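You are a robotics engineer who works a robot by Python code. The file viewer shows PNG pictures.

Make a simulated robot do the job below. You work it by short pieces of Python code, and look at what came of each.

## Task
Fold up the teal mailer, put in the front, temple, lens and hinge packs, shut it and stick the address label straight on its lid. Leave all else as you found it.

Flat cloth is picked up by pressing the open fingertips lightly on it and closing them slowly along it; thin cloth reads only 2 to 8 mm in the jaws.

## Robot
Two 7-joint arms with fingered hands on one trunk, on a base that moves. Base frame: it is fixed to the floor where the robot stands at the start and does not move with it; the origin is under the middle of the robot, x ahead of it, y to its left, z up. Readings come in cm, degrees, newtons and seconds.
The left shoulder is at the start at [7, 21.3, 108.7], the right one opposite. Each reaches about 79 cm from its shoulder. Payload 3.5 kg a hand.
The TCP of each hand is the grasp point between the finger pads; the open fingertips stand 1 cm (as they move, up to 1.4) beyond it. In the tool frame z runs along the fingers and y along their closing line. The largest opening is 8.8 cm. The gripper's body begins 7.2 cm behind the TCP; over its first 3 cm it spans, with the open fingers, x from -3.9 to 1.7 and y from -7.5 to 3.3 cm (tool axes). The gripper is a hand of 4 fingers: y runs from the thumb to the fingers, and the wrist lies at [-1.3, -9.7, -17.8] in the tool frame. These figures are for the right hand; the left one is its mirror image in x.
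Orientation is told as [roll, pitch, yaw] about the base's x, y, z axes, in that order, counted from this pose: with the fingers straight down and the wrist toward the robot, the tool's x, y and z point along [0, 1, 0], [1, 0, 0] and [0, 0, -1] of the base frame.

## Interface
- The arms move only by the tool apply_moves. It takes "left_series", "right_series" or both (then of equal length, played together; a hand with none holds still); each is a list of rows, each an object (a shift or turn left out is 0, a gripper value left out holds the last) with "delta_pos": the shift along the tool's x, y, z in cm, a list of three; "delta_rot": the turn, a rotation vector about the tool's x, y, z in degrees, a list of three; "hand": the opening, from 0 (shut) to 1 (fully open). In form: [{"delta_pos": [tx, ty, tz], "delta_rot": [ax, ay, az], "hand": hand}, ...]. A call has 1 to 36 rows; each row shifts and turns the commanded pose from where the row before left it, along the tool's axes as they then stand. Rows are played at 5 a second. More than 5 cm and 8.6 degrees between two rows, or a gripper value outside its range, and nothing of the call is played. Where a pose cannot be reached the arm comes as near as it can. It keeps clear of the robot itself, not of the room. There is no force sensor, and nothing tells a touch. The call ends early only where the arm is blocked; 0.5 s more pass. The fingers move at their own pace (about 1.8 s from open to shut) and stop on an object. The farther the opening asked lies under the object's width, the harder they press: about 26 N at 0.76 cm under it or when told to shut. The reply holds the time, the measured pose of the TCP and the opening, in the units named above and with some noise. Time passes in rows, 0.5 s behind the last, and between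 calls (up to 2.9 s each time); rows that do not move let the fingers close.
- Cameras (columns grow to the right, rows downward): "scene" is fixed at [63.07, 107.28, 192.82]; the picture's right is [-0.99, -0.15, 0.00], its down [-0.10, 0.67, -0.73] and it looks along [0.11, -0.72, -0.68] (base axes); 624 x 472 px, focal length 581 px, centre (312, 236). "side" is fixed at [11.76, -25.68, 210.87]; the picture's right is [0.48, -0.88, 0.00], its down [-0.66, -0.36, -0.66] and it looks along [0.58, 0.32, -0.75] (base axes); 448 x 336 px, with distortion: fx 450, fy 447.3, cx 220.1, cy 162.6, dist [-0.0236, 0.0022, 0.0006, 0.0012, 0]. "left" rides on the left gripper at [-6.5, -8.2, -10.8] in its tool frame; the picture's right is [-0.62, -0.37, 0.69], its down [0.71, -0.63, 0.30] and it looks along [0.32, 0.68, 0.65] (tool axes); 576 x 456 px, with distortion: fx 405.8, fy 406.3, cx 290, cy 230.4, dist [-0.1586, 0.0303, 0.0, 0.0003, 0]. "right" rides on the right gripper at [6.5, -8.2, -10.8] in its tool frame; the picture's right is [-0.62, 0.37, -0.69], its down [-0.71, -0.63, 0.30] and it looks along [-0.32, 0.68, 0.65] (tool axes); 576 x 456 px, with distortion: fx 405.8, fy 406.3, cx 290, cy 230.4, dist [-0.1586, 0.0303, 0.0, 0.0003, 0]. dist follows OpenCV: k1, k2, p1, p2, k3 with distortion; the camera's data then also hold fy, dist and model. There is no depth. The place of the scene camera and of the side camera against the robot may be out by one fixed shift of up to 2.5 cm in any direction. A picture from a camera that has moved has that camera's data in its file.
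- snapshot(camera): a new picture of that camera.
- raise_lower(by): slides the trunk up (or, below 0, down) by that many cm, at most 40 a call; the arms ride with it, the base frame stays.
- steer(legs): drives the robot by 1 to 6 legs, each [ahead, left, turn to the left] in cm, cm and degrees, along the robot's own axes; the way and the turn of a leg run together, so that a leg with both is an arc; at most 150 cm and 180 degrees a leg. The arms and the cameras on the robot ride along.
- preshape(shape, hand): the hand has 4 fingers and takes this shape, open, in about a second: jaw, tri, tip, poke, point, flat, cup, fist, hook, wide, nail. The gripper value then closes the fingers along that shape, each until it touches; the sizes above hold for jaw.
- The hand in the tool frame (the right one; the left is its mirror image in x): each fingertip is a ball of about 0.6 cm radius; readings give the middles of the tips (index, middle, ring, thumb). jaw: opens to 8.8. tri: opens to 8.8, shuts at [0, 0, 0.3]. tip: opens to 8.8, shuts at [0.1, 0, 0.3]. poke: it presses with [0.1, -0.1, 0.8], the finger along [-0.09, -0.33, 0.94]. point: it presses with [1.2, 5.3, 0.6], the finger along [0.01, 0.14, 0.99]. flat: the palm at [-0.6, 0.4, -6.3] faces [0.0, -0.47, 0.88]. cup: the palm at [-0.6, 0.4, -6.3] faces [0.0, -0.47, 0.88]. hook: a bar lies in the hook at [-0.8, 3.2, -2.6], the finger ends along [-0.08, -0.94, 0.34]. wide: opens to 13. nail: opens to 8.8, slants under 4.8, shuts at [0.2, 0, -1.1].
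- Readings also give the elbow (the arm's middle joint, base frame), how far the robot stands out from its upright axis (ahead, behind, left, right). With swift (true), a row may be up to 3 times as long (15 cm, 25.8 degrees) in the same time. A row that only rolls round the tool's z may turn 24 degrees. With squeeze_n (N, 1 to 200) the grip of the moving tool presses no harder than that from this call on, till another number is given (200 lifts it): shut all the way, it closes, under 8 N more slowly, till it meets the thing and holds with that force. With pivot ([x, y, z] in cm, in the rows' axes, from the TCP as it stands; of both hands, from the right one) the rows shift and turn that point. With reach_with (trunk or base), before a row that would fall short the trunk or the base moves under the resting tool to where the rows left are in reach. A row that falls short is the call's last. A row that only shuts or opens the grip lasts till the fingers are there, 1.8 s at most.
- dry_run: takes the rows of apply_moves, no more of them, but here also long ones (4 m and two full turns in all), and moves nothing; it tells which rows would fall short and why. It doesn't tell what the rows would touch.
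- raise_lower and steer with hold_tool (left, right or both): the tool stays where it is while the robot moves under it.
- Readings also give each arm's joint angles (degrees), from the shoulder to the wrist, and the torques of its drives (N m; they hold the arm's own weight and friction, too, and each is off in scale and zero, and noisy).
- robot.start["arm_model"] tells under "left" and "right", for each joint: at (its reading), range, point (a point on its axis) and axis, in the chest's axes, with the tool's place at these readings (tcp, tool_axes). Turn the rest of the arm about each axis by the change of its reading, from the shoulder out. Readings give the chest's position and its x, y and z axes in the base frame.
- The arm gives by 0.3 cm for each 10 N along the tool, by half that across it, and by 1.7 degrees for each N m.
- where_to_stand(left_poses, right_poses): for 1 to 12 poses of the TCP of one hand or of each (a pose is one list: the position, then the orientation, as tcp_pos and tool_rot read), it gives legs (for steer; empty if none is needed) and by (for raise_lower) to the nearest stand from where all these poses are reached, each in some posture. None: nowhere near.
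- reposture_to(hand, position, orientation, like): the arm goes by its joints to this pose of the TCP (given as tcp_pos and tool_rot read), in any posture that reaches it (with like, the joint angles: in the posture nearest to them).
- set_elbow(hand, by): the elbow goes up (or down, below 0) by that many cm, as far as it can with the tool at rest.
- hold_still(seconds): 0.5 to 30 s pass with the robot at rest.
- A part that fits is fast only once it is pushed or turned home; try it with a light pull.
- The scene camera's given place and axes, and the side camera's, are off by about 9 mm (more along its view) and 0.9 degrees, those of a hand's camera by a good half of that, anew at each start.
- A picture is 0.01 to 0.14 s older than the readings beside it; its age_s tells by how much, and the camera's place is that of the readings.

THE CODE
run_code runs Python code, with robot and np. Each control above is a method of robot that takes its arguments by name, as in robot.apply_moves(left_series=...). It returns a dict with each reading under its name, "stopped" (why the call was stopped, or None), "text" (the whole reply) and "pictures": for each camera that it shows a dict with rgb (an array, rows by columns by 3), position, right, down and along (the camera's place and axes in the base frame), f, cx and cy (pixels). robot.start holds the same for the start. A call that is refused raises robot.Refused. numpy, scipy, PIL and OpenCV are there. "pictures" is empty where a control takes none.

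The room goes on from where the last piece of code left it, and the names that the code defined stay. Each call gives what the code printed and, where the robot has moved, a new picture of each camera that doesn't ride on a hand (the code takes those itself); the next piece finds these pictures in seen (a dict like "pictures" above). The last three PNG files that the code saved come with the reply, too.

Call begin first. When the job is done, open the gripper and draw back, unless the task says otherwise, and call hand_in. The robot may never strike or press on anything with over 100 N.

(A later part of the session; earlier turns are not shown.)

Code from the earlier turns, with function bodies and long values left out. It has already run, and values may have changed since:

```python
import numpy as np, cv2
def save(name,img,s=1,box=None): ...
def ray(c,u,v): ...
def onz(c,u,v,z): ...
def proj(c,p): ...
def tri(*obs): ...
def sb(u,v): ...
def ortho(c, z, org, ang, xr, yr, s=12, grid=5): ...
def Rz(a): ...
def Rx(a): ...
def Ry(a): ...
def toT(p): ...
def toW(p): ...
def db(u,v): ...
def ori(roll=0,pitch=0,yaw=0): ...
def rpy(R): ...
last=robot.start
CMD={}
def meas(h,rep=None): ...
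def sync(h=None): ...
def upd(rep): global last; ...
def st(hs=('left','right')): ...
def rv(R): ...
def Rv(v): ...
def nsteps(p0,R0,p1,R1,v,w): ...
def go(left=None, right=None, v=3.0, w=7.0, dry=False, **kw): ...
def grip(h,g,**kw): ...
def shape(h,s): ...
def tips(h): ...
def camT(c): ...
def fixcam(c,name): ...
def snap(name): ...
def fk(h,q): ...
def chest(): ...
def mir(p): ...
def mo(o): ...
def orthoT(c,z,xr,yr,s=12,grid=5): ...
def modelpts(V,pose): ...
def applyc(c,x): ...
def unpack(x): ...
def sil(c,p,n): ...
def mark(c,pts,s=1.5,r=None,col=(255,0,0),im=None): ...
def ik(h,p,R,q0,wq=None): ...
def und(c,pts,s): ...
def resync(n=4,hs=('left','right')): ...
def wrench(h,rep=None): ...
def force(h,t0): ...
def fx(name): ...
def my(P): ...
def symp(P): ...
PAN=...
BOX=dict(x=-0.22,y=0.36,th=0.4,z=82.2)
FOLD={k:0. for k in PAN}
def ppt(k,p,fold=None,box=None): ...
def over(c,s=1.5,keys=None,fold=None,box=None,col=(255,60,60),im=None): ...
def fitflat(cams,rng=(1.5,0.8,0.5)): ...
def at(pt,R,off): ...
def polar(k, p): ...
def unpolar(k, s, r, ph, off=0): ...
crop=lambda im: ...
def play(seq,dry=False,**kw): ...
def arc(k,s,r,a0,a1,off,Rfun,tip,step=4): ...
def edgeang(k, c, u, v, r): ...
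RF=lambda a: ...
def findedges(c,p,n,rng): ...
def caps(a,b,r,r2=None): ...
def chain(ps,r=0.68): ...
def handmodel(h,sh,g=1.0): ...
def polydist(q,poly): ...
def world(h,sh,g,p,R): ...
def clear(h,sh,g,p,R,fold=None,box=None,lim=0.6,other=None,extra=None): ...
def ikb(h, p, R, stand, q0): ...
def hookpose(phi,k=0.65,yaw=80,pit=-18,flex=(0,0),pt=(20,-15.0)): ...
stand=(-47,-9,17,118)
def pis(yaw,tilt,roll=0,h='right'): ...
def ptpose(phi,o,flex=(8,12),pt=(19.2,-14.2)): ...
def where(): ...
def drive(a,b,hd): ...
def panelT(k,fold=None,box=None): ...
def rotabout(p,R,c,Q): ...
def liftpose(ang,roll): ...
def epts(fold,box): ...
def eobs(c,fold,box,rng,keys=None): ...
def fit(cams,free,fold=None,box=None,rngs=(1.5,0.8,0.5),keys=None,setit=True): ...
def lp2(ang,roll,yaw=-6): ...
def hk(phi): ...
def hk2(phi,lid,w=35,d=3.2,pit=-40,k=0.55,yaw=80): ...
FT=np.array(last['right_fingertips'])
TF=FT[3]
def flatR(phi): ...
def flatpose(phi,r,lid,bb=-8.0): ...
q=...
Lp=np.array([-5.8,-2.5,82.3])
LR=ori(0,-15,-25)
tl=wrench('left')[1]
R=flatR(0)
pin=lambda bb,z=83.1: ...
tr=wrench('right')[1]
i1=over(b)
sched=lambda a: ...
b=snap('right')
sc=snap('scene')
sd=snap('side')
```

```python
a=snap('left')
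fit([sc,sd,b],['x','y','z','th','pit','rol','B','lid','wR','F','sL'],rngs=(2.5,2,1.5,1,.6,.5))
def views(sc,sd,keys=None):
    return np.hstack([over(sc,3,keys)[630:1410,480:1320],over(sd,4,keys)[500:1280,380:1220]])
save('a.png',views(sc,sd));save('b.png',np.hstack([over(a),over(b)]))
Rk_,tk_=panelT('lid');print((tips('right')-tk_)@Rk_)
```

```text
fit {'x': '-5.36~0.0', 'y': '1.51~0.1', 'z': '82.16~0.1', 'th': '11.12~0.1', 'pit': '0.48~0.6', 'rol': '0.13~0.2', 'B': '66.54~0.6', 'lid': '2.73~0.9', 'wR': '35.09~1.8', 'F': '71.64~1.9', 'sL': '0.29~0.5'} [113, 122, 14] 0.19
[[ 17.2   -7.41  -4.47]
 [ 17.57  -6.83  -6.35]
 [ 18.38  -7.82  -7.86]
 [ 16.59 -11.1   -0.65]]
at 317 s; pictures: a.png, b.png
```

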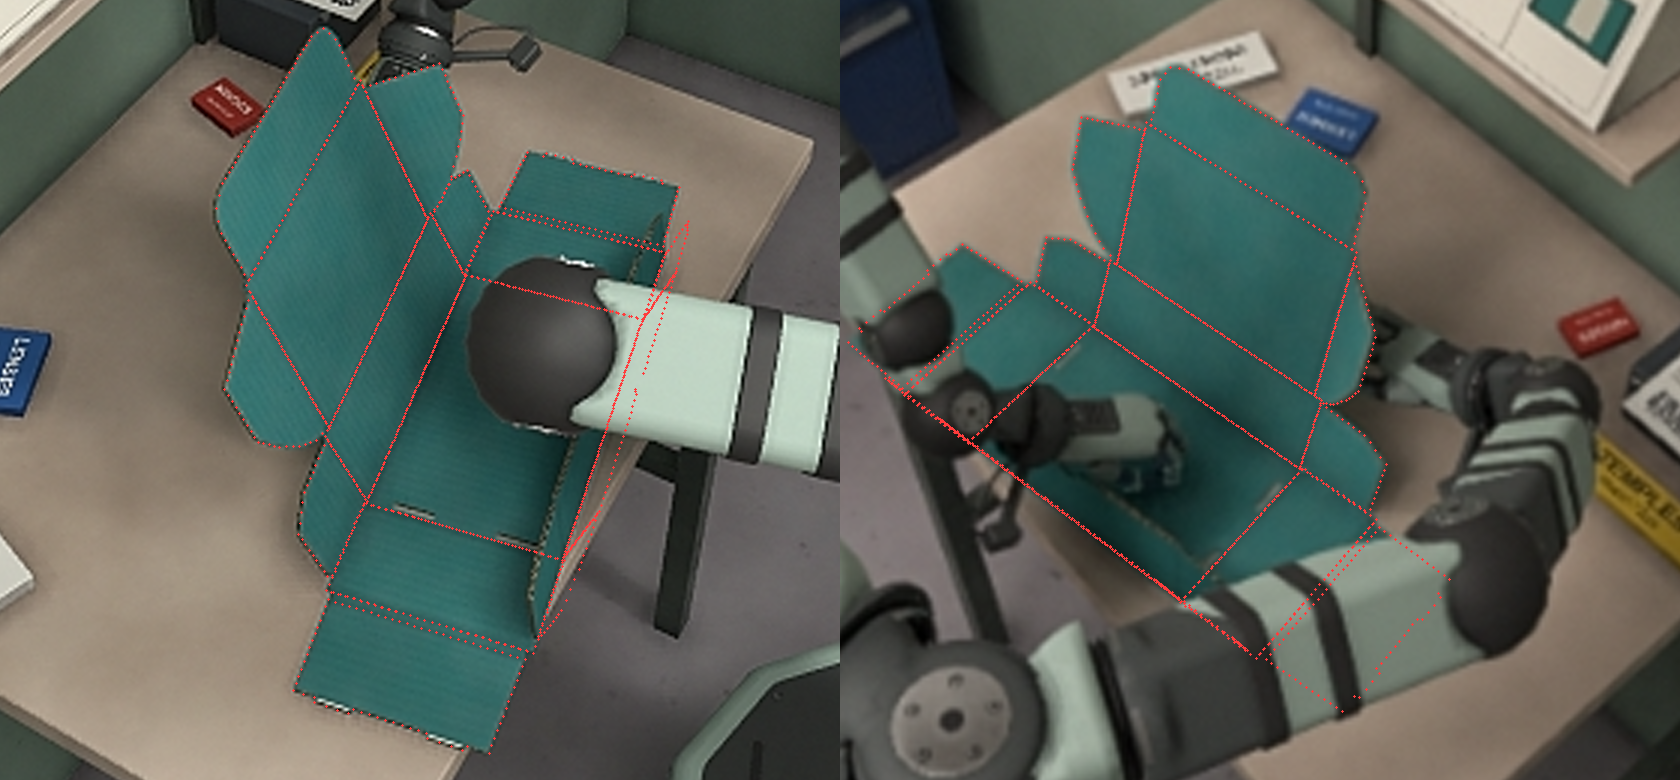

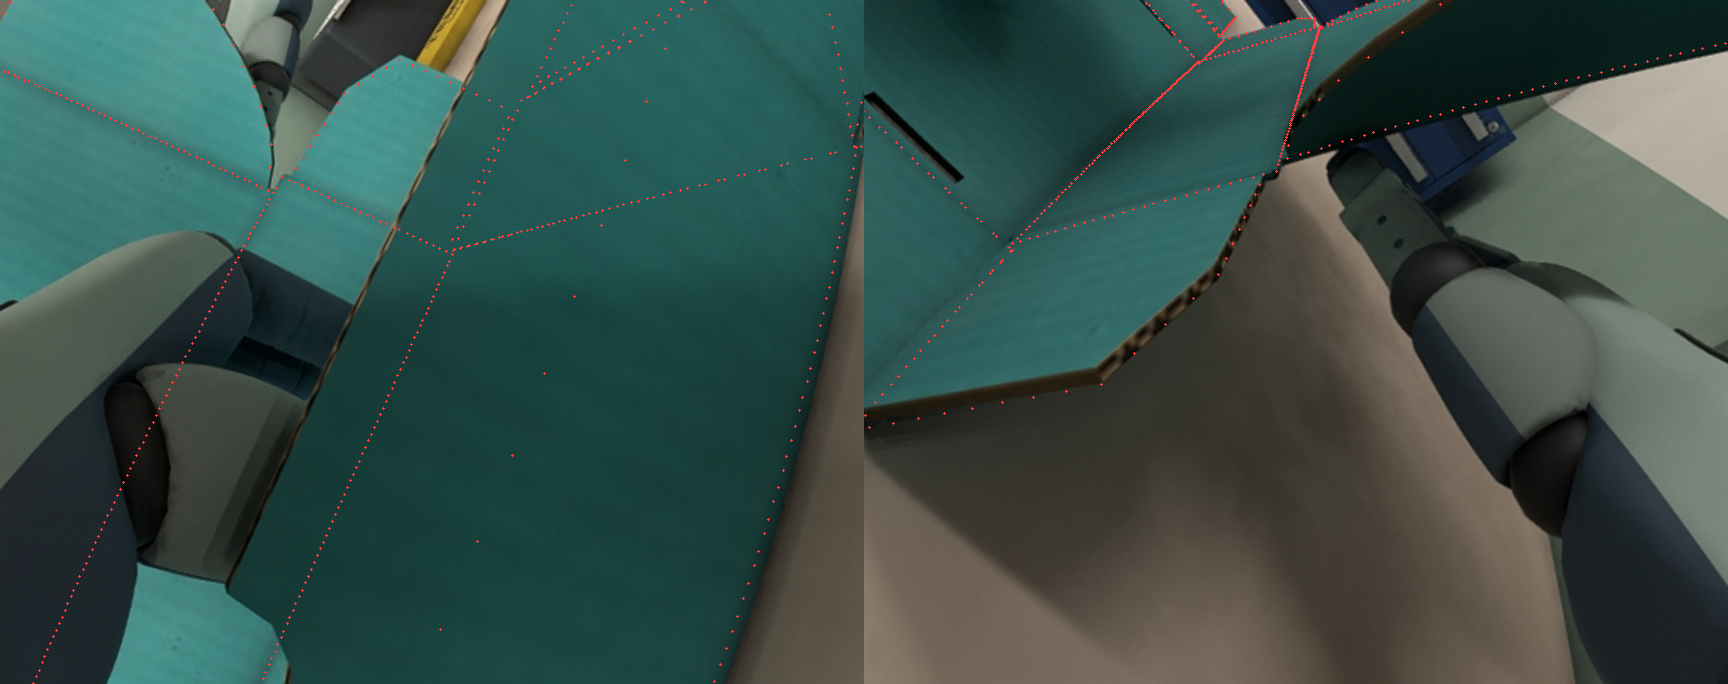

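```python
BOX.update(z=82.2,pit=0,rol=0);FOLD.update(F=92,sL=0)
def flatR(phi): return Rz(BOX['th'])@ori(0,np.interp(phi,[0,60,110,150],[-16,-16,-10,0]),np.interp(phi,[0,40,90,150],[80,82,88,85]))
go(right=[flatpose(a,r,2,-11.0)[:2] for a,r in[(60,9),(50,9.3),(40,9.5),(30,10),(24,10.5)]],v=1.2)
b=snap('right');sc=snap('scene');sd=snap('side')
FOLD.update(B=32,lid=0)
fit([sc,sd,b],['x','y','th','B','lid','wR'],rngs=(2.5,2,1.5,1,.6,.5),keys=[k for k in PAN if k not in('F','eFL','eFR')])
save('a.png',views(sc,sd));save('b.png',over(b))
Rk_,tk_=panelT('lid');print((tips('right')-tk_)@Rk_,tips('right'))
```

```text
fit {'x': '-5.28~0.0', 'y': '1.21~0.0', 'th': '13.70~0.1', 'B': '27.22~0.4', 'lid': '1.62~0.7', 'wR': '35.54~6.4'} [133, 122, 11] 0.25
[[ 20.79  -8.1   -4.02]
 [ 22.31  -7.65  -5.24]
 [ 23.86  -8.76  -5.8 ]
 [ 18.48 -11.33  -1.77]] [[17.21 -1.64 84.91]
 [18.97 -0.75 84.58]
 [20.81 -1.44 84.82]
 [14.95 -5.52 85.77]]
at 320 s; pictures: scene, side, a.png, b.png
```

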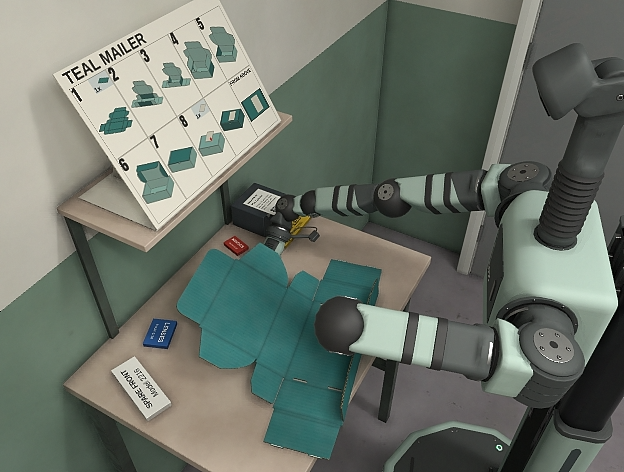

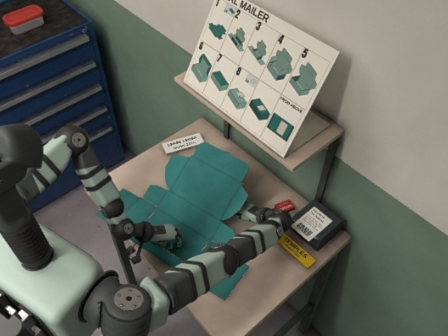

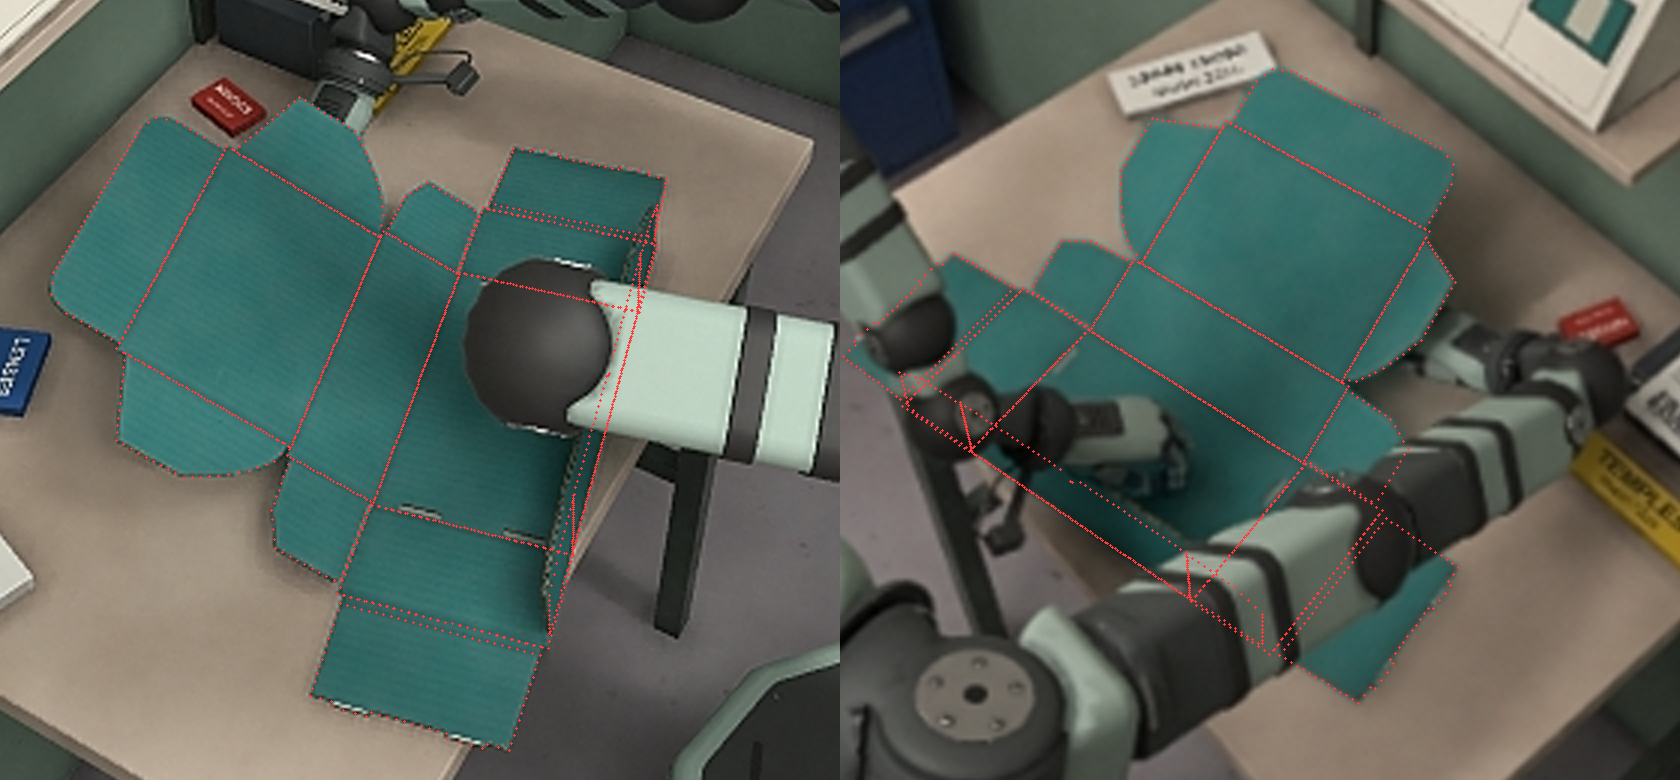

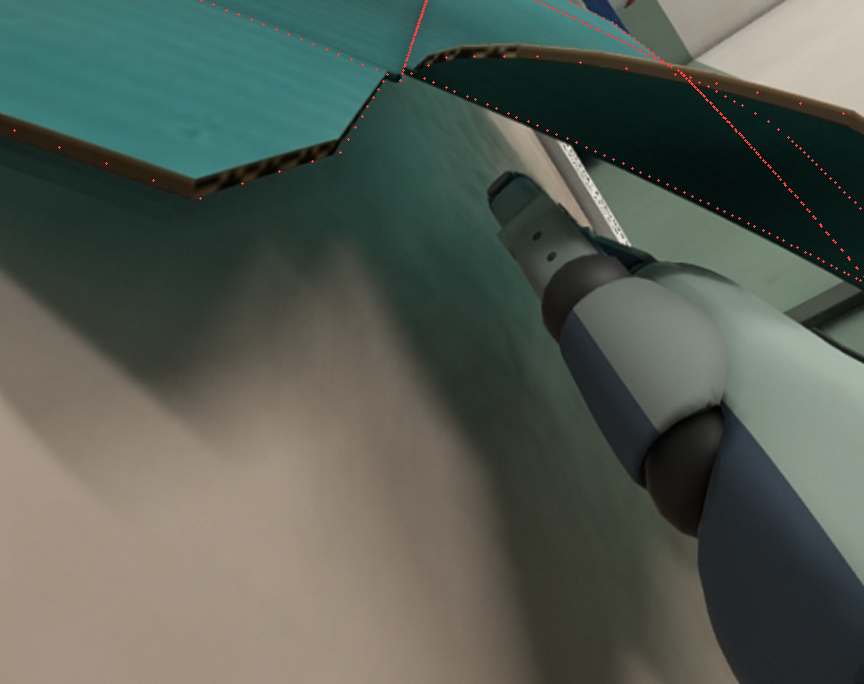

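```python
NF=[k for k in PAN if k not in('F','eFL','eFR')]
def flatR(phi): return Rz(BOX['th'])@ori(0,np.interp(phi,[0,60,110,150],[-16,-16,-10,0]),np.interp(phi,[0,40,90,150],[78,82,88,85]))
sched=lambda a:(np.interp(a,[22,40,60,90,105,120],[9.5,9,8.5,7.8,7,6.5]),np.interp(a,[22,40,60,90,105],[0,3,3,2,0]))
pth=[flatpose(22,9.5,0,-9)[:2]]+[flatpose(a,*sched(a),-7.3)[:2] for a in np.arange(22,91,4)]
for a in(22,40,60,90,120):
    p,R,f=flatpose(a,*sched(a),-7.3);print(a,p,clear('right','flat',1,p,R,f,other=('left','jaw',0,*meas('left'))),'|',clear('left','jaw',0,*meas('left'),f))
d=go(right=pth,dry=True);print(d[:300])
if d.startswith('every'):
    go(right=pth,v=1)
    FOLD.update(B=90,lid=2)
    b=snap('right');sc=snap('scene');sd=snap('side')
    fit([sc,sd,b],['x','y','th','B','lid','wR'],rngs=(2.5,2,1.5,1,.6,.5),keys=NF)
    save('a.png',views(sc,sd));save('b.png',over(b));st()
    Rk_,tk_=panelT('lid');print((tips('right')-tk_)@Rk_)
```

```text
22 [17.02 -4.79 79.92] palm/wR:-1.0 middle/lid:-0.7 index/lid:-0.6 palm/lid:-0.6 middle/wR:-0.5 thenar/wR:-0.5 thenar/lid:-0.3 thumb/lid:-0.3 thumb/wR:-0.3 index/wR:-0.0 middle/table:0.5 ring/lid:0.5 ring/table:0.5 ring/wR:0.5 | thumb/base:-0.0 thumb/table:0.1 middle/base:0.2 index/base:0.3 middle/table:0.3 index/table:0.4 ring/base:0.5
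40 [15.44 -5.06 82.37] palm/lid:0.0 palm/wR:0.0 thenar/lid:0.1 thenar/wR:0.1 thumb/lid:0.3 thumb/wR:0.3 index/lid:0.4 | thumb/base:-0.0 thumb/table:0.1 middle/base:0.2 index/base:0.3 middle/table:0.3 index/table:0.4 ring/base:0.5
60 [13.15 -5.45 84.14]  | thumb/base:-0.0 thumb/table:0.1 middle/base:0.2 index/base:0.3 middle/table:0.3 index/table:0.4 ring/base:0.5
90 [ 9.36 -6.44 85.15]  | thumb/base:-0.0 thumb/table:0.1 middle/base:0.2 index/base:0.3 middle/table:0.3 index/table:0.4 ring/base:0.5
120 [ 6.11 -7.75 83.68]  | thumb/base:-0.0 thumb/table:0.1 middle/base:0.2 index/base:0.3 middle/table:0.3 index/table:0.4 ring/base:0.5 palm/lid:0.6 ring/lid:0.6
every row is in reach
right fingertips at the last pose, as now bent (base frame): [[81.7, 21.4, 88.9], [83.7, 21.9, 88.5], [85.4, 20.9, 88.8], [78.9, 18.1, 90.0]]
fit {'x': '-5.23~0.0', 'y': '1.24~0.0', 'th': '13.81~0.1', 'B': '83.24~0.4', 'lid': '1.82~0.6', 'wR': '36.57~1.3'} [114, 113, 31] 0.31
l: p=[-5.63 -2.64 83.27] rpy=[ -0.4 -16.  -24.7] w=0.53 jaw err=[ 0.17 -0.14  0.97] rerr=[-0.8 -0.7  0.2] q= [ 99   5  36 116  -5  52 -56] elb [-18.  23. 121.]
r: p=[ 9.38 -6.39 85.16] rpy=[  0.4 -12.2 101.1] w=0.0 flat err=[0.02 0.05 0.01] rerr=[-0.3  0.3 -0.5] q= [  94   34   46   72    3  -42 -108] elb [ -5. -34. 118.]
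[[14.64 -3.31 -3.47]
 [14.4  -2.61 -5.32]
 [14.84 -3.44 -7.07]
 [15.41 -6.94 -0.82]]
at 325 s; pictures: scene, side, a.png, b.png
```

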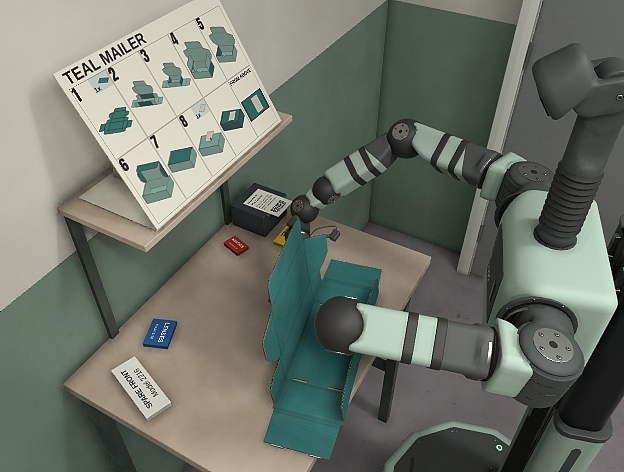

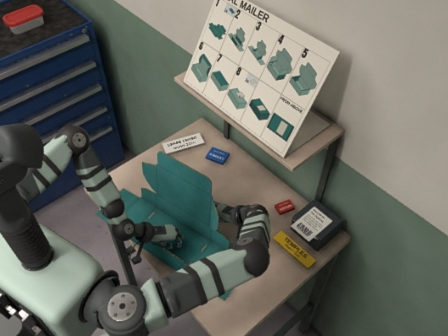

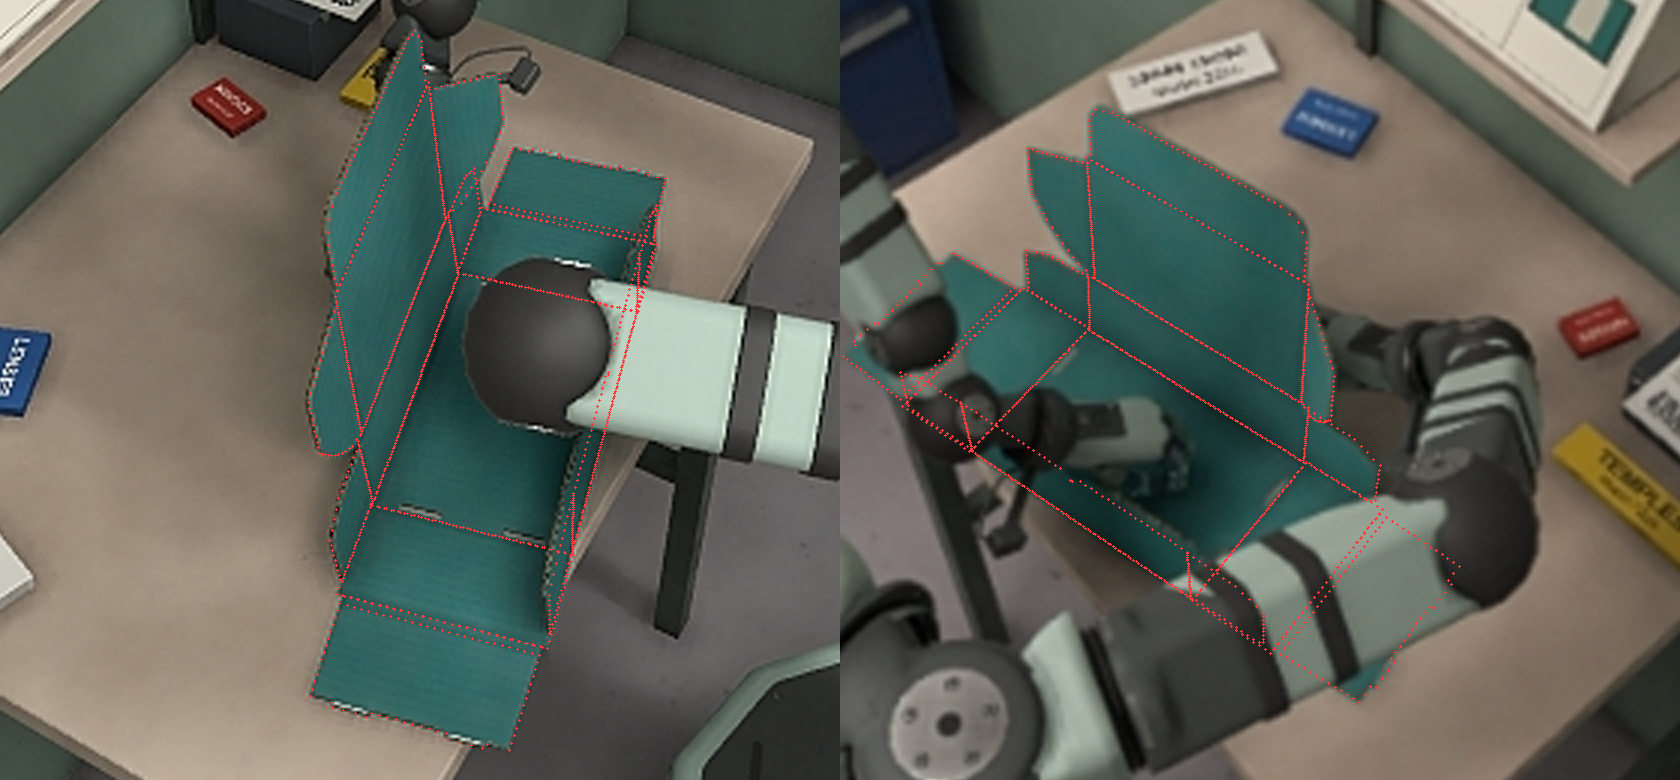

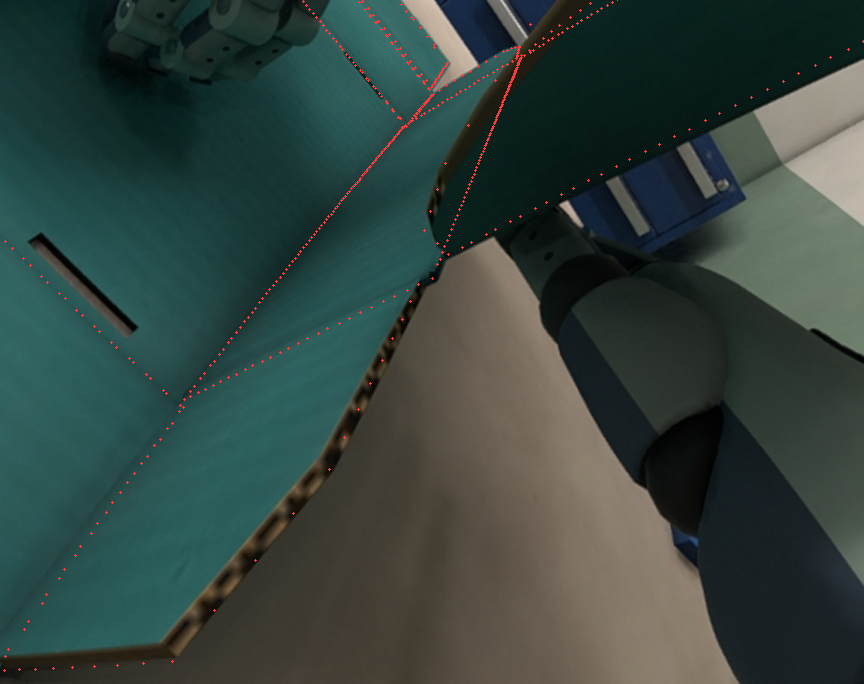

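```python
TF=np.array(last['right_fingertips'][3]);print(TF)
def BF(v): return Rz(BOX['th'])@np.array(v,float)
pl0,Rl0=meas('left');Rk_,tk_=panelT('base');print((pl0-tk_)@Rk_,rpy(Rk_.T@Rl0))
f={**FOLD,'B':121,'lid':0}
Rr=Rz(BOX['th'])@ori(0,-20,-42)
ret=[(pl0+BF([0,0,0.6]),Rl0),(pl0+BF([-1.5,0.5,4]),Rl0),(pl0+BF([-4,3,8.5]),Rr),(pl0+BF([-8,10,10]),Rr),(pl0+BF([-9,22,11]),Rz(BOX['th'])@ori(0,-5,-42)),(pl0+BF([-6,32,14]),Rz(BOX['th'])@ori(0,0,-42))]
for p,R in ret: print(p,clear('left','jaw',0,p,R,f,lim=1.0),ikb('left',p,R,stand,last['left_joint angles'])[:2],ikb('left',p,R,(-52,-8,17,118),last['left_joint angles'])[:2])
print(go(left=ret,dry=True)[:300])
```

```text
[ 3.35  4.74 -3.89]
[-1.32 -3.67  1.07] [ -0.4  -16.   -38.51]
[-5.63 -2.64 83.87] palm/lid:0.2 ring/lid:0.2 thumb/base:0.6 thumb/table:0.7 middle/base:0.8 middle/lid:0.8 index/base:0.9 middle/table:0.9 palm/F:1.0 (array([100.,   6.,  37., 117.,  -4.,  52., -55.]), 0.0) (array([100.,   4.,  41., 107.,   2.,  43., -51.]), 0.0)
[-7.21 -2.51 87.27] palm/lid:-0.2 ring/lid:-0.2 middle/lid:0.3 (array([106.,   8.,  41., 125.,   4.,  54., -49.]), 0.0) (array([105.,   6.,  43., 114.,   7.,  45., -46.]), 0.0)
[-10.24  -0.68  91.77] ring/lid:-0.2 palm/lid:-0.1 middle/lid:0.5 middle/tuck:0.7 palm/tuck:0.7 (array([111.,  17.,  36., 137., -12.,  56., -68.]), 0.0) (array([113.,  13.,  39., 126.,  -4.,  48., -56.]), 0.0)
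[-15.79   5.16  93.27]  (array([118.,  -9., -14., 140., -80.,  36., -85.]), 3.59) (array([125.,  -4.,   1., 140., -58.,  48., -74.]), 0.06)
[-19.63  16.58  94.27]  (array([ 40.,  72., 143., 140.,  63.,   8., -80.]), 3.0) (array([109.,  67.,  63., 140.,  39.,  18., -71.]), 0.43)
[-19.1   27.    97.27]  (array([125.,  89.,  62., 135.,  58.,  -4., -87.]), 0.0) (array([155.,  30., -13., 129., -15.,  -6., -70.]), 0.0)
left hand would fall short: row 7, 8, 9, 10, 11, 12, 13 (row 7: joint 4 at its end (1 is at the shoulder); short by 0.7 cm and 0.0 degrees; another posture of the arm reaches the last pose; with reach_with the robot looks for a place from which the rows are in reach)
left fingertips at the last pose
at 325 s; pictures: scene, side
```

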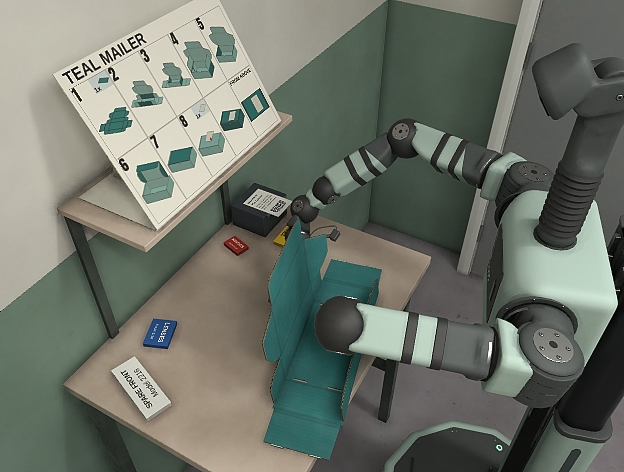

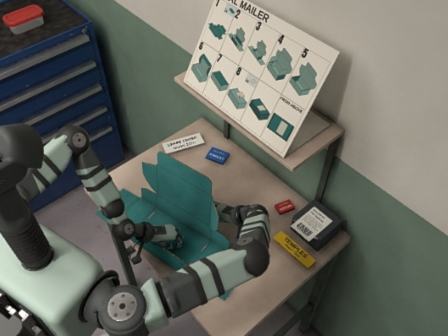

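```python
go(right=[flatpose(a,*sched(a),-7.0)[:2] for a in np.arange(88,113,4)],v=1)
FOLD.update(B=112,lid=0)
b=snap('right');sc=snap('scene');sd=snap('side')
fit([sc,sd,b],['x','y','th','B','lid'],rngs=(2,1.5,1,.6,.5),keys=NF);st();print(last['right_fingertips'][3])
for S in [(-54,-9,17,118),(-55,-12,20,118),(-53,-14,27,118),(-54,-12,27,118)]:
    print(S,[ (ikb('left',p,R,S,last['left_joint angles'])[1],ikb('left',p,R,S,last['left_joint angles'])[0][3]) for p,R in ret],[ikb('right',*flatpose(a,6.5,0,-7)[:2],S,last['right_joint angles'])[0][3] for a in(85,112,150)])
```

```text
fit {'x': '-5.27~0.0', 'y': '1.21~0.1', 'th': '13.72~0.1', 'B': '111.60~0.3', 'lid': '0.08~0.4'} [147, 100, 9] 0.27
l: p=[-5.63 -2.64 83.27] rpy=[ -0.3 -16.  -24.7] w=0.53 jaw err=[ 0.17 -0.14  0.97] rerr=[-0.7 -0.8  0.2] q= [ 99   5  36 116  -5  52 -56] elb [-18.  23. 121.]
r: p=[ 6.1  -7.39 84.2 ] rpy=[  0.3  -9.7 100.5] w=0.0 flat err=[0.06 0.14 0.04] rerr=[ 0.1  0.3 -0.2] q= [  97   38   43   83    4  -34 -109] elb [ -6. -36. 119.]
[3.36, 4.83, -4.02]
(-54, -9, 17, 118) [(0.0, np.float64(103.0)), (0.0, np.float64(110.0)), (0.0, np.float64(123.0)), (0.0, np.float64(137.0)), (0.0, np.float64(137.0)), (0.01, np.float64(124.0))] [np.float64(39.0), np.float64(59.0), np.float64(75.0)]
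(-55, -12, 20, 118) [(0.0, np.float64(99.0)), (0.0, np.float64(107.0)), (0.0, np.float64(119.0)), (0.0, np.float64(132.0)), (0.0, np.float64(130.0)), (0.0, np.float64(116.0))] [np.float64(36.0), np.float64(57.0), np.float64(73.0)]
(-53, -14, 27, 118) [(0.0, np.float64(98.0)), (0.0, np.float64(106.0)), (0.0, np.float64(118.0)), (0.0, np.float64(130.0)), (0.0, np.float64(126.0)), (0.0, np.float64(111.0))] [np.float64(59.0), np.float64(73.0), np.float64(85.0)]
(-54, -12, 27, 118) [(0.0, np.float64(95.0)), (0.0, np.float64(103.0)), (0.0, np.float64(115.0)), (0.0, np.float64(128.0)), (0.0, np.float64(126.0)), (0.0, np.float64(112.0))] [np.float64(56.0), np.float64(71.0), np.float64(84.0)]
at 327 s; pictures: scene, side
```

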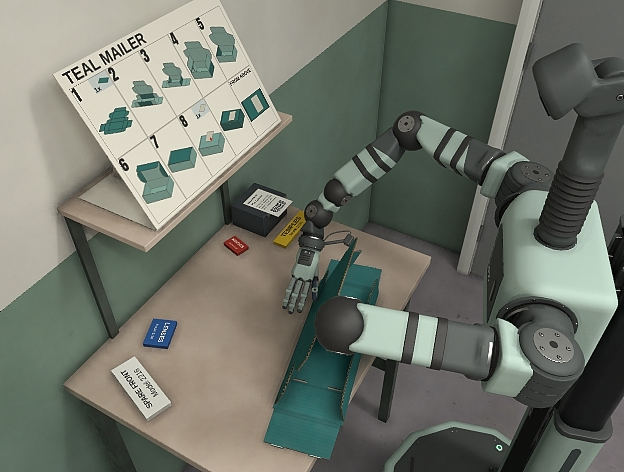

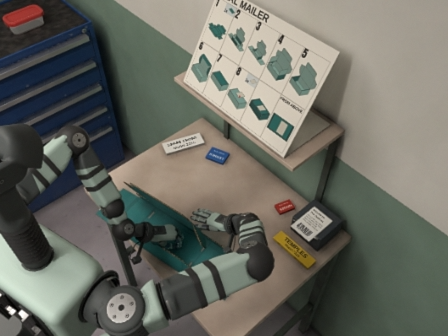

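```python
go(right=[flatpose(a,6.5,0,-7.0)[:2] for a in (115,118,120)],v=1)
st();print(force('left',tl))
upd(robot.steer(legs=[[-7.5,0,0]],hold_tool='both'))
print([x for x in last['text'].split('\n') if not x.startswith(('left_','right_','chest','trunk','stands','clock'))])
st();print(np.round(where(),1))
FOLD.update(B=120)
b=snap('right');sc=snap('scene');sd=snap('side')
fit([sc,sd,b],['x','y','th','B','lid'],rngs=(2,1.5,1,.6,.5),keys=NF)
```

```text
l: p=[-5.62 -2.68 83.26] rpy=[ -0.5 -15.9 -24.6] w=0.63 jaw err=[ 0.18 -0.18  0.96] rerr=[-0.8 -0.6  0.3] q= [ 99   5  36 116  -5  52 -56] elb [-18.  23. 120.]
r: p=[ 5.22 -7.89 83.77] rpy=[ 0.4 -7.5 99.9] w=0.0 flat err=[-0.02  0.06  0.01] rerr=[-0.1  0.4 -0.3] q= [  98   38   42   86    5  -30 -109] elb [ -6. -36. 120.]
[-1.09 -0.67 19.02]
['robot x, y, heading: [20.91, 31.45, -3.8]']
l: p=[-5.65 -2.65 83.27] rpy=[ -0.2 -15.9 -24.8] w=0.5 jaw err=[ 0.15 -0.15  0.97] rerr=[-0.6 -0.7  0.1] q= [100   5  36 102  -4  38 -54] elb [-25.  21. 121.]
r: p=[ 5.21 -7.79 83.67] rpy=[  0.1  -7.5 100. ] w=0.0 flat err=[-0.04  0.16 -0.09] rerr=[-0.   0.1 -0.2] q= [  91   27   44   60    3  -45 -106] elb [-12. -33. 117.]
[-53.7 -10.8  16.5]
fit {'x': '-5.28~0.0', 'y': '1.22~0.1', 'th': '13.76~0.1', 'B': '105.48~0.4', 'lid': '22.78~1.6'} [143, 102, 8] 0.28
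at 330 s; pictures: scene, side
```

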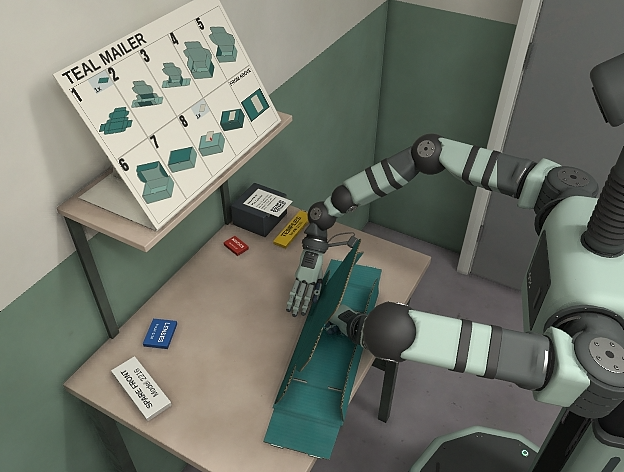

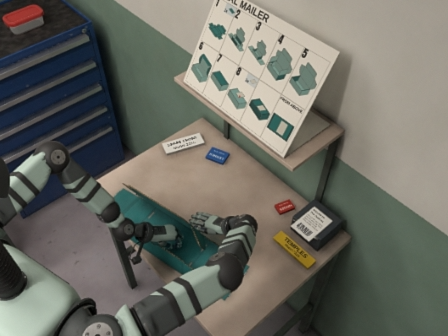

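```python
FOLD.update(B=119,lid=0)
go(right=[flatpose(122,6.3,0,-7.0)[:2]],v=1)
go(left=(CMD['left'][0]+[0,0,1.3],),v=0.15)
b=snap('right');sc=snap('scene');sd=snap('side');FOLD.update(B=121,lid=0)
fit([sc,sd,b],['x','y','th','B'],rngs=(1.5,1,.6,.5),keys=NF)
save('a.png',views(sc,sd));save('b.png',over(b));st()
```

```text
fit {'x': '-4.68~0.1', 'y': '1.49~0.1', 'th': '14.64~0.4', 'B': '123.29~0.5'} [31, 18, 3] 0.62
l: p=[-5.48 -2.53 84.55] rpy=[ -0.2 -15.8 -24.9] w=0.34 jaw err=[ 0.32 -0.03  0.95] rerr=[-0.5 -0.6  0. ] q= [102   6  37 104  -3  38 -53] elb [-26.  21. 122.]
r: p=[ 5.21 -7.79 83.42] rpy=[  0.1  -7.  100. ] w=0.0 flat err=[ 0.05  0.21 -0.12] rerr=[-0.   0.1 -0.1] q= [  92   27   44   61    3  -44 -106] elb [-12. -33. 118.]
at 333 s; pictures: scene, side, a.png, b.png
```

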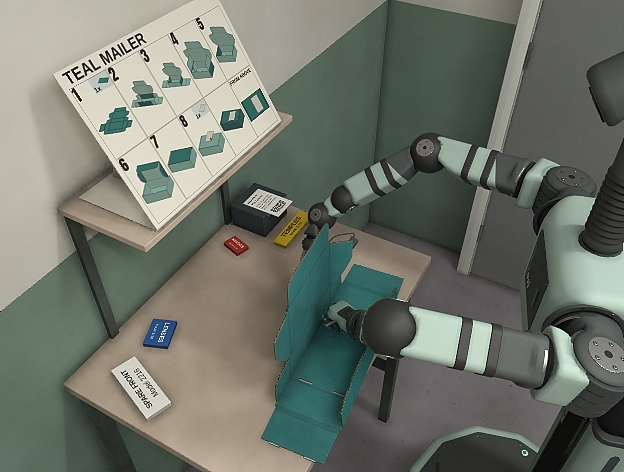

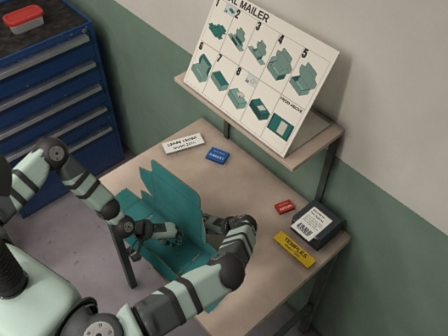

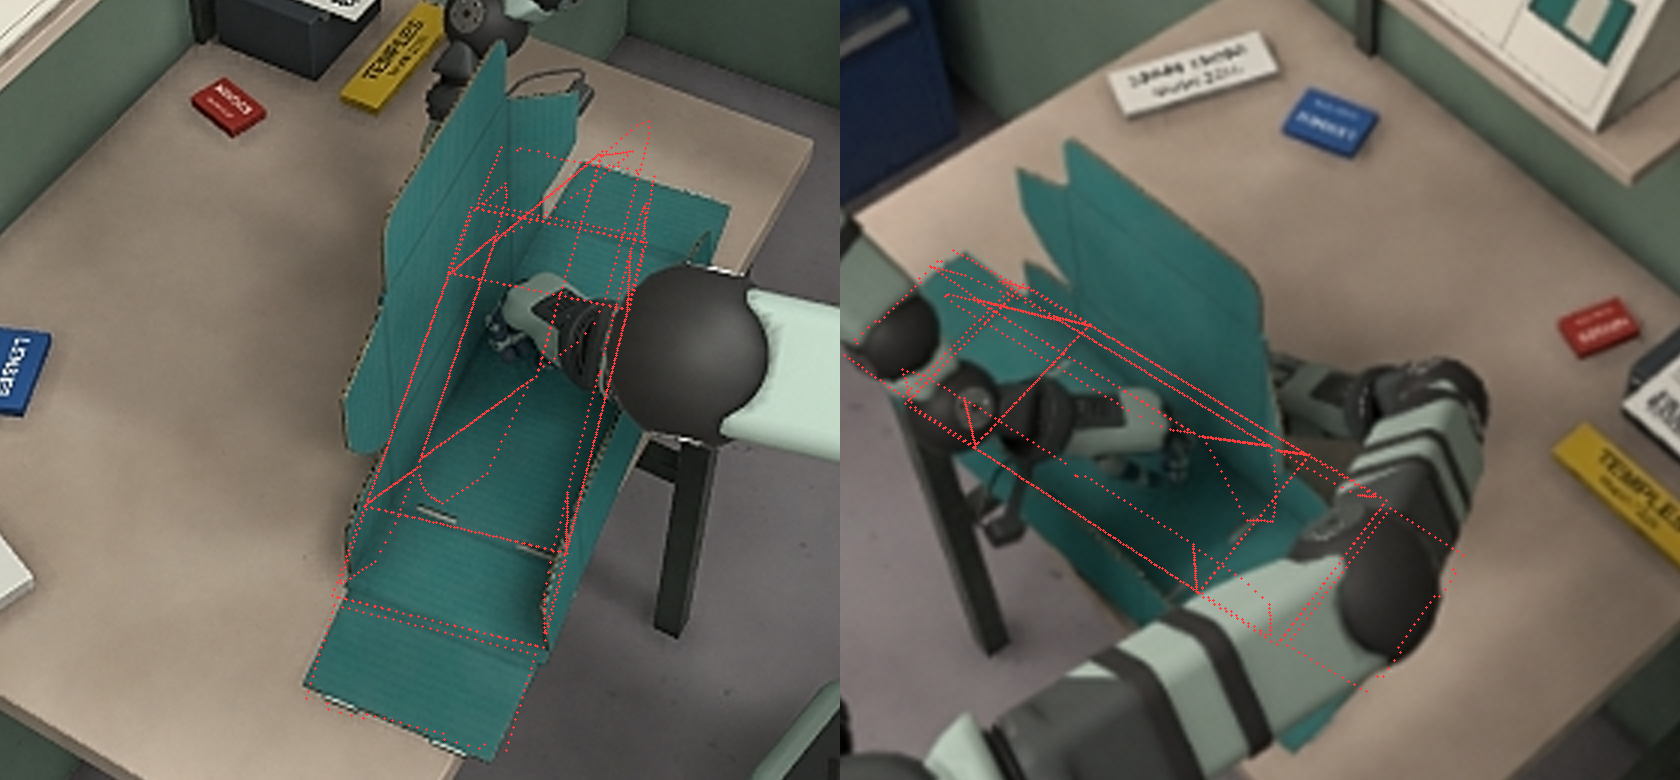

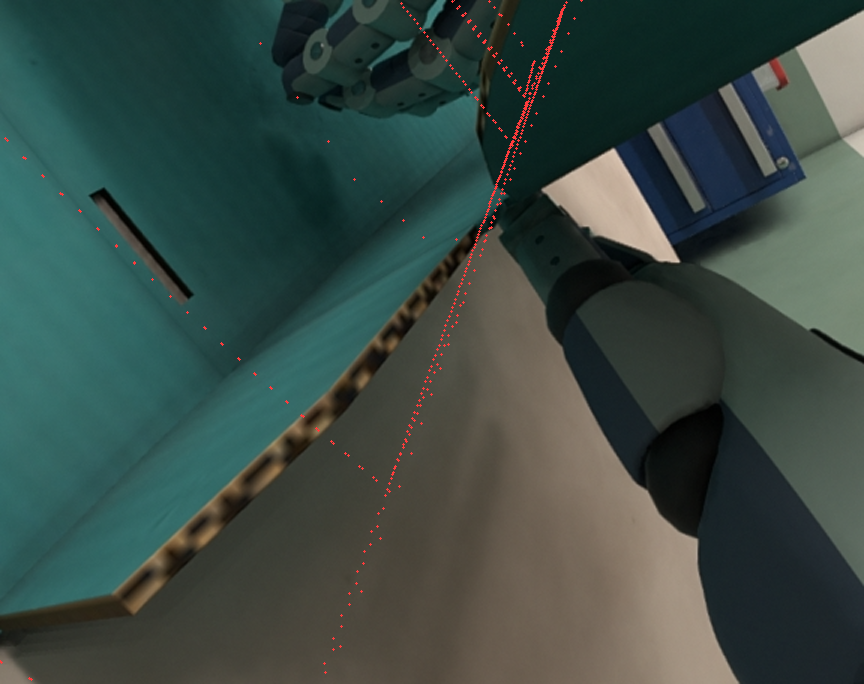

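```python
sync('left')
go(right=(CMD['right'][0]+[5,0,0],),v=1.5)
b=snap('right');sc=snap('scene');sd=snap('side');FOLD.update(B=72,lid=0);BOX.update(x=-7,y=0.8,th=4)
fit([sc,sd,b],['x','y','th','B','lid'],rngs=(3,2.5,2,1.5,1,.6,.5),keys=NF)
save('a.png',views(sc,sd))
def BP(v): return ppt('base',v)
for sh,tip,xs in [('jaw',np.array([0,0,0.3]),(-3,-4)),('point',np.array([-1.12,5.31,0.09]),(-1.2,-2))]:
  for xb in xs:
    for o in [(0,-15,-15),(0,-5,-15),(0,-8,-30)]:
        R=Rz(BOX['th'])@ori(*o);p=at(BP([xb,-5.5,0.8]),R,tip)
        for lid in range(0,-50,-3):
            s=clear('left',sh,0,p,R,{**FOLD,'B':143,'lid':lid},lim=0)
            if 'lid' not in s and 'tuck' not in s: break
        for F_ in range(92,30,-3):
            s2=clear('left',sh,0,p,R,{**FOLD,'B':143,'lid':lid,'F':F_},lim=0)
            if '/F' not in s2: break
        print(sh,xb,o,'lid',lid,'F',F_,s2,ikb('left',p,R,(*where(),118),last['left_joint angles'])[:2])
```

```text
fit {'x': '-8.00~0.0', 'y': '1.13~0.1', 'th': '6.31~0.1', 'B': '71.78~0.5', 'lid': '-2.86~0.8'} [49, 78, 45] 0.36
jaw -3 (0, -15, -15) lid -24 F 80  (array([ 87.,   8.,  60., 112.,  38.,  63., -30.]), 0.0)
jaw -3 (0, -5, -15) lid -36 F 92  (array([102.,  -4.,  50., 108.,  41.,  42., -10.]), 0.0)
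jaw -3 (0, -8, -30) lid -39 F 89  (array([103.,   2.,  42., 111.,  15.,  41., -38.]), 0.0)
jaw -4 (0, -15, -15) lid -15 F 74  (array([ 84.,  10.,  63., 114.,  40.,  66., -32.]), 0.01)
jaw -4 (0, -5, -15) lid -27 F 83  (array([102.,  -5.,  50., 110.,  43.,  43.,  -7.]), 0.0)
jaw -4 (0, -8, -30) lid -27 F 83  (array([103.,   2.,  42., 113.,  16.,  42., -38.]), 0.0)
point -1.2 (0, -15, -15) lid 0 F 53  (array([ 83.,  15.,  56., 118.,  23.,  69., -45.]), 0.0)
point -1.2 (0, -5, -15) lid -12 F 68  (array([102.,  -2.,  48., 116.,  42.,  48.,  -7.]), 0.0)
point -1.2 (0, -8, -30) lid -12 F 71  (array([103.,   7.,  36., 117.,   6.,  44., -46.]), 0.0)
point -2 (0, -15, -15) lid 0 F 50  (array([ 81.,  16.,  57., 119.,  22.,  71., -49.]), 0.0)
point -2 (0, -5, -15) lid -9 F 65  (array([102.,  -2.,  48., 118.,  43.,  49.,  -4.]), 0.0)
point -2 (0, -8, -30) lid -12 F 65  (array([103.,   7.,  36., 119.,   6.,  46., -46.]), 0.0)
at 335 s; pictures: scene, side, a.png
```

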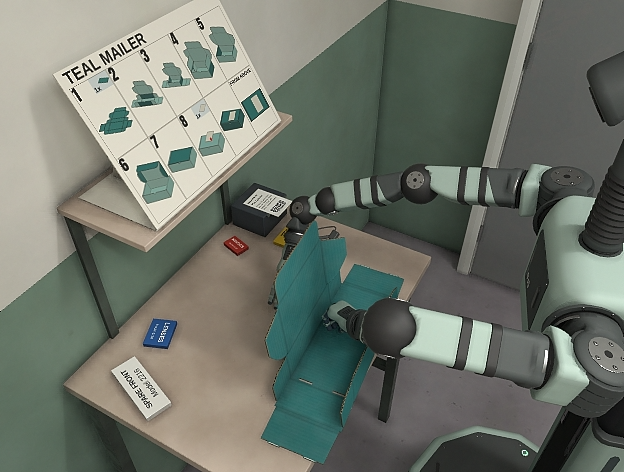

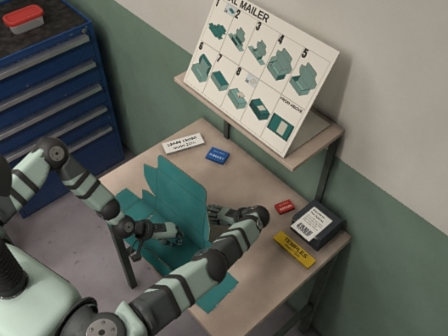

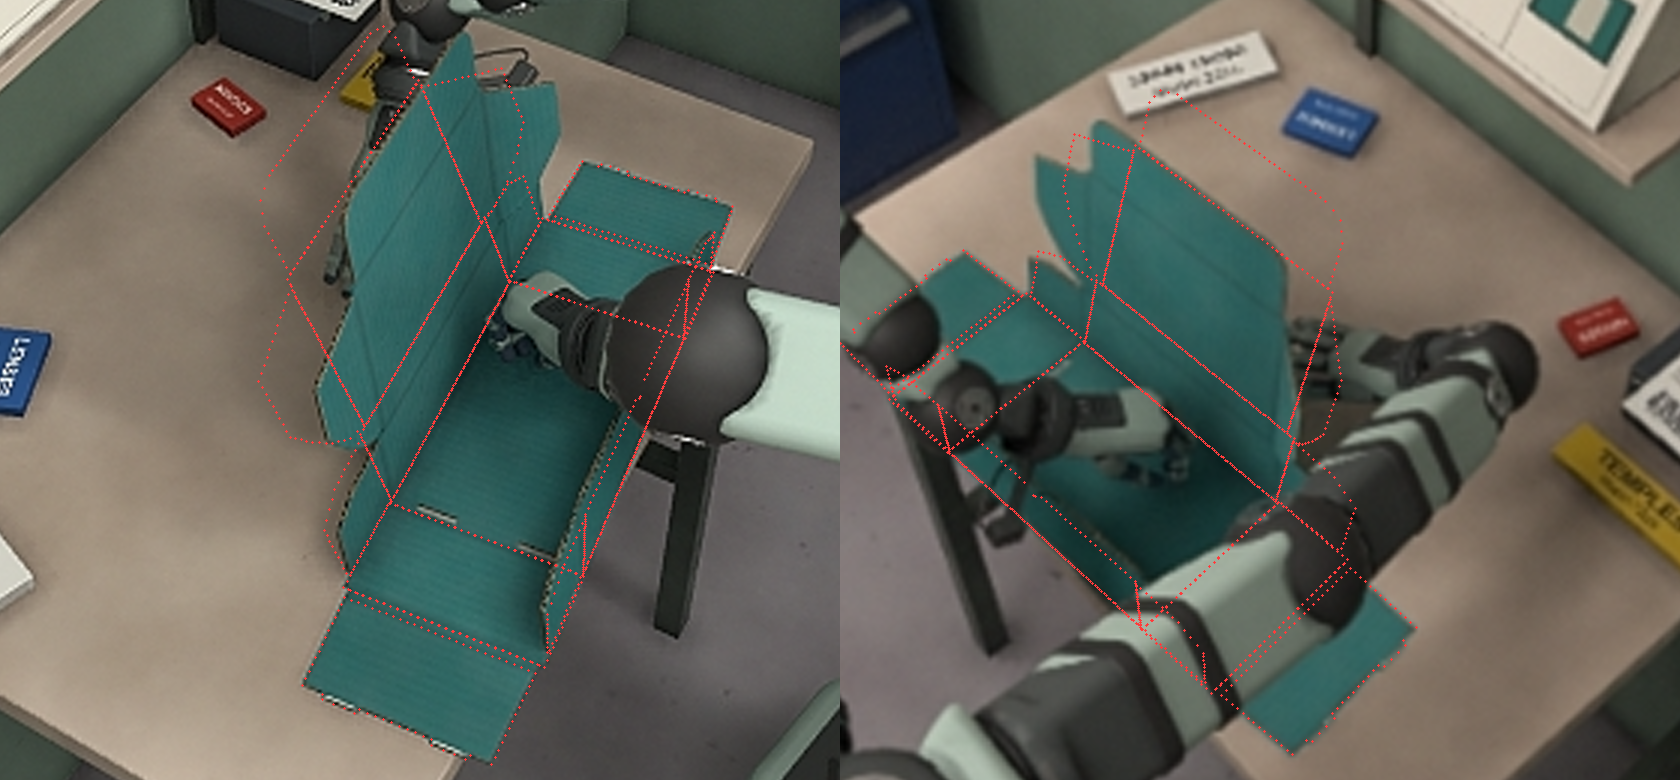

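```python
FOLD.update(B=82,lid=0)
a=snap('left')
fit([sc,sd,b],['x','y','th','B','lid','wR'],rngs=(1.5,1,.6,.5),keys=NF)
save('a.png',views(sc,sd));save('b.png',np.hstack([over(a),over(b)]))
```

```text
fit {'x': '-8.04~0.0', 'y': '1.11~0.0', 'th': '6.09~0.1', 'B': '84.23~0.9', 'lid': '-1.44~1.3', 'wR': '33.30~1.7'} [86, 112, 39] 0.22
at 335 s; pictures: a.png, b.png
```

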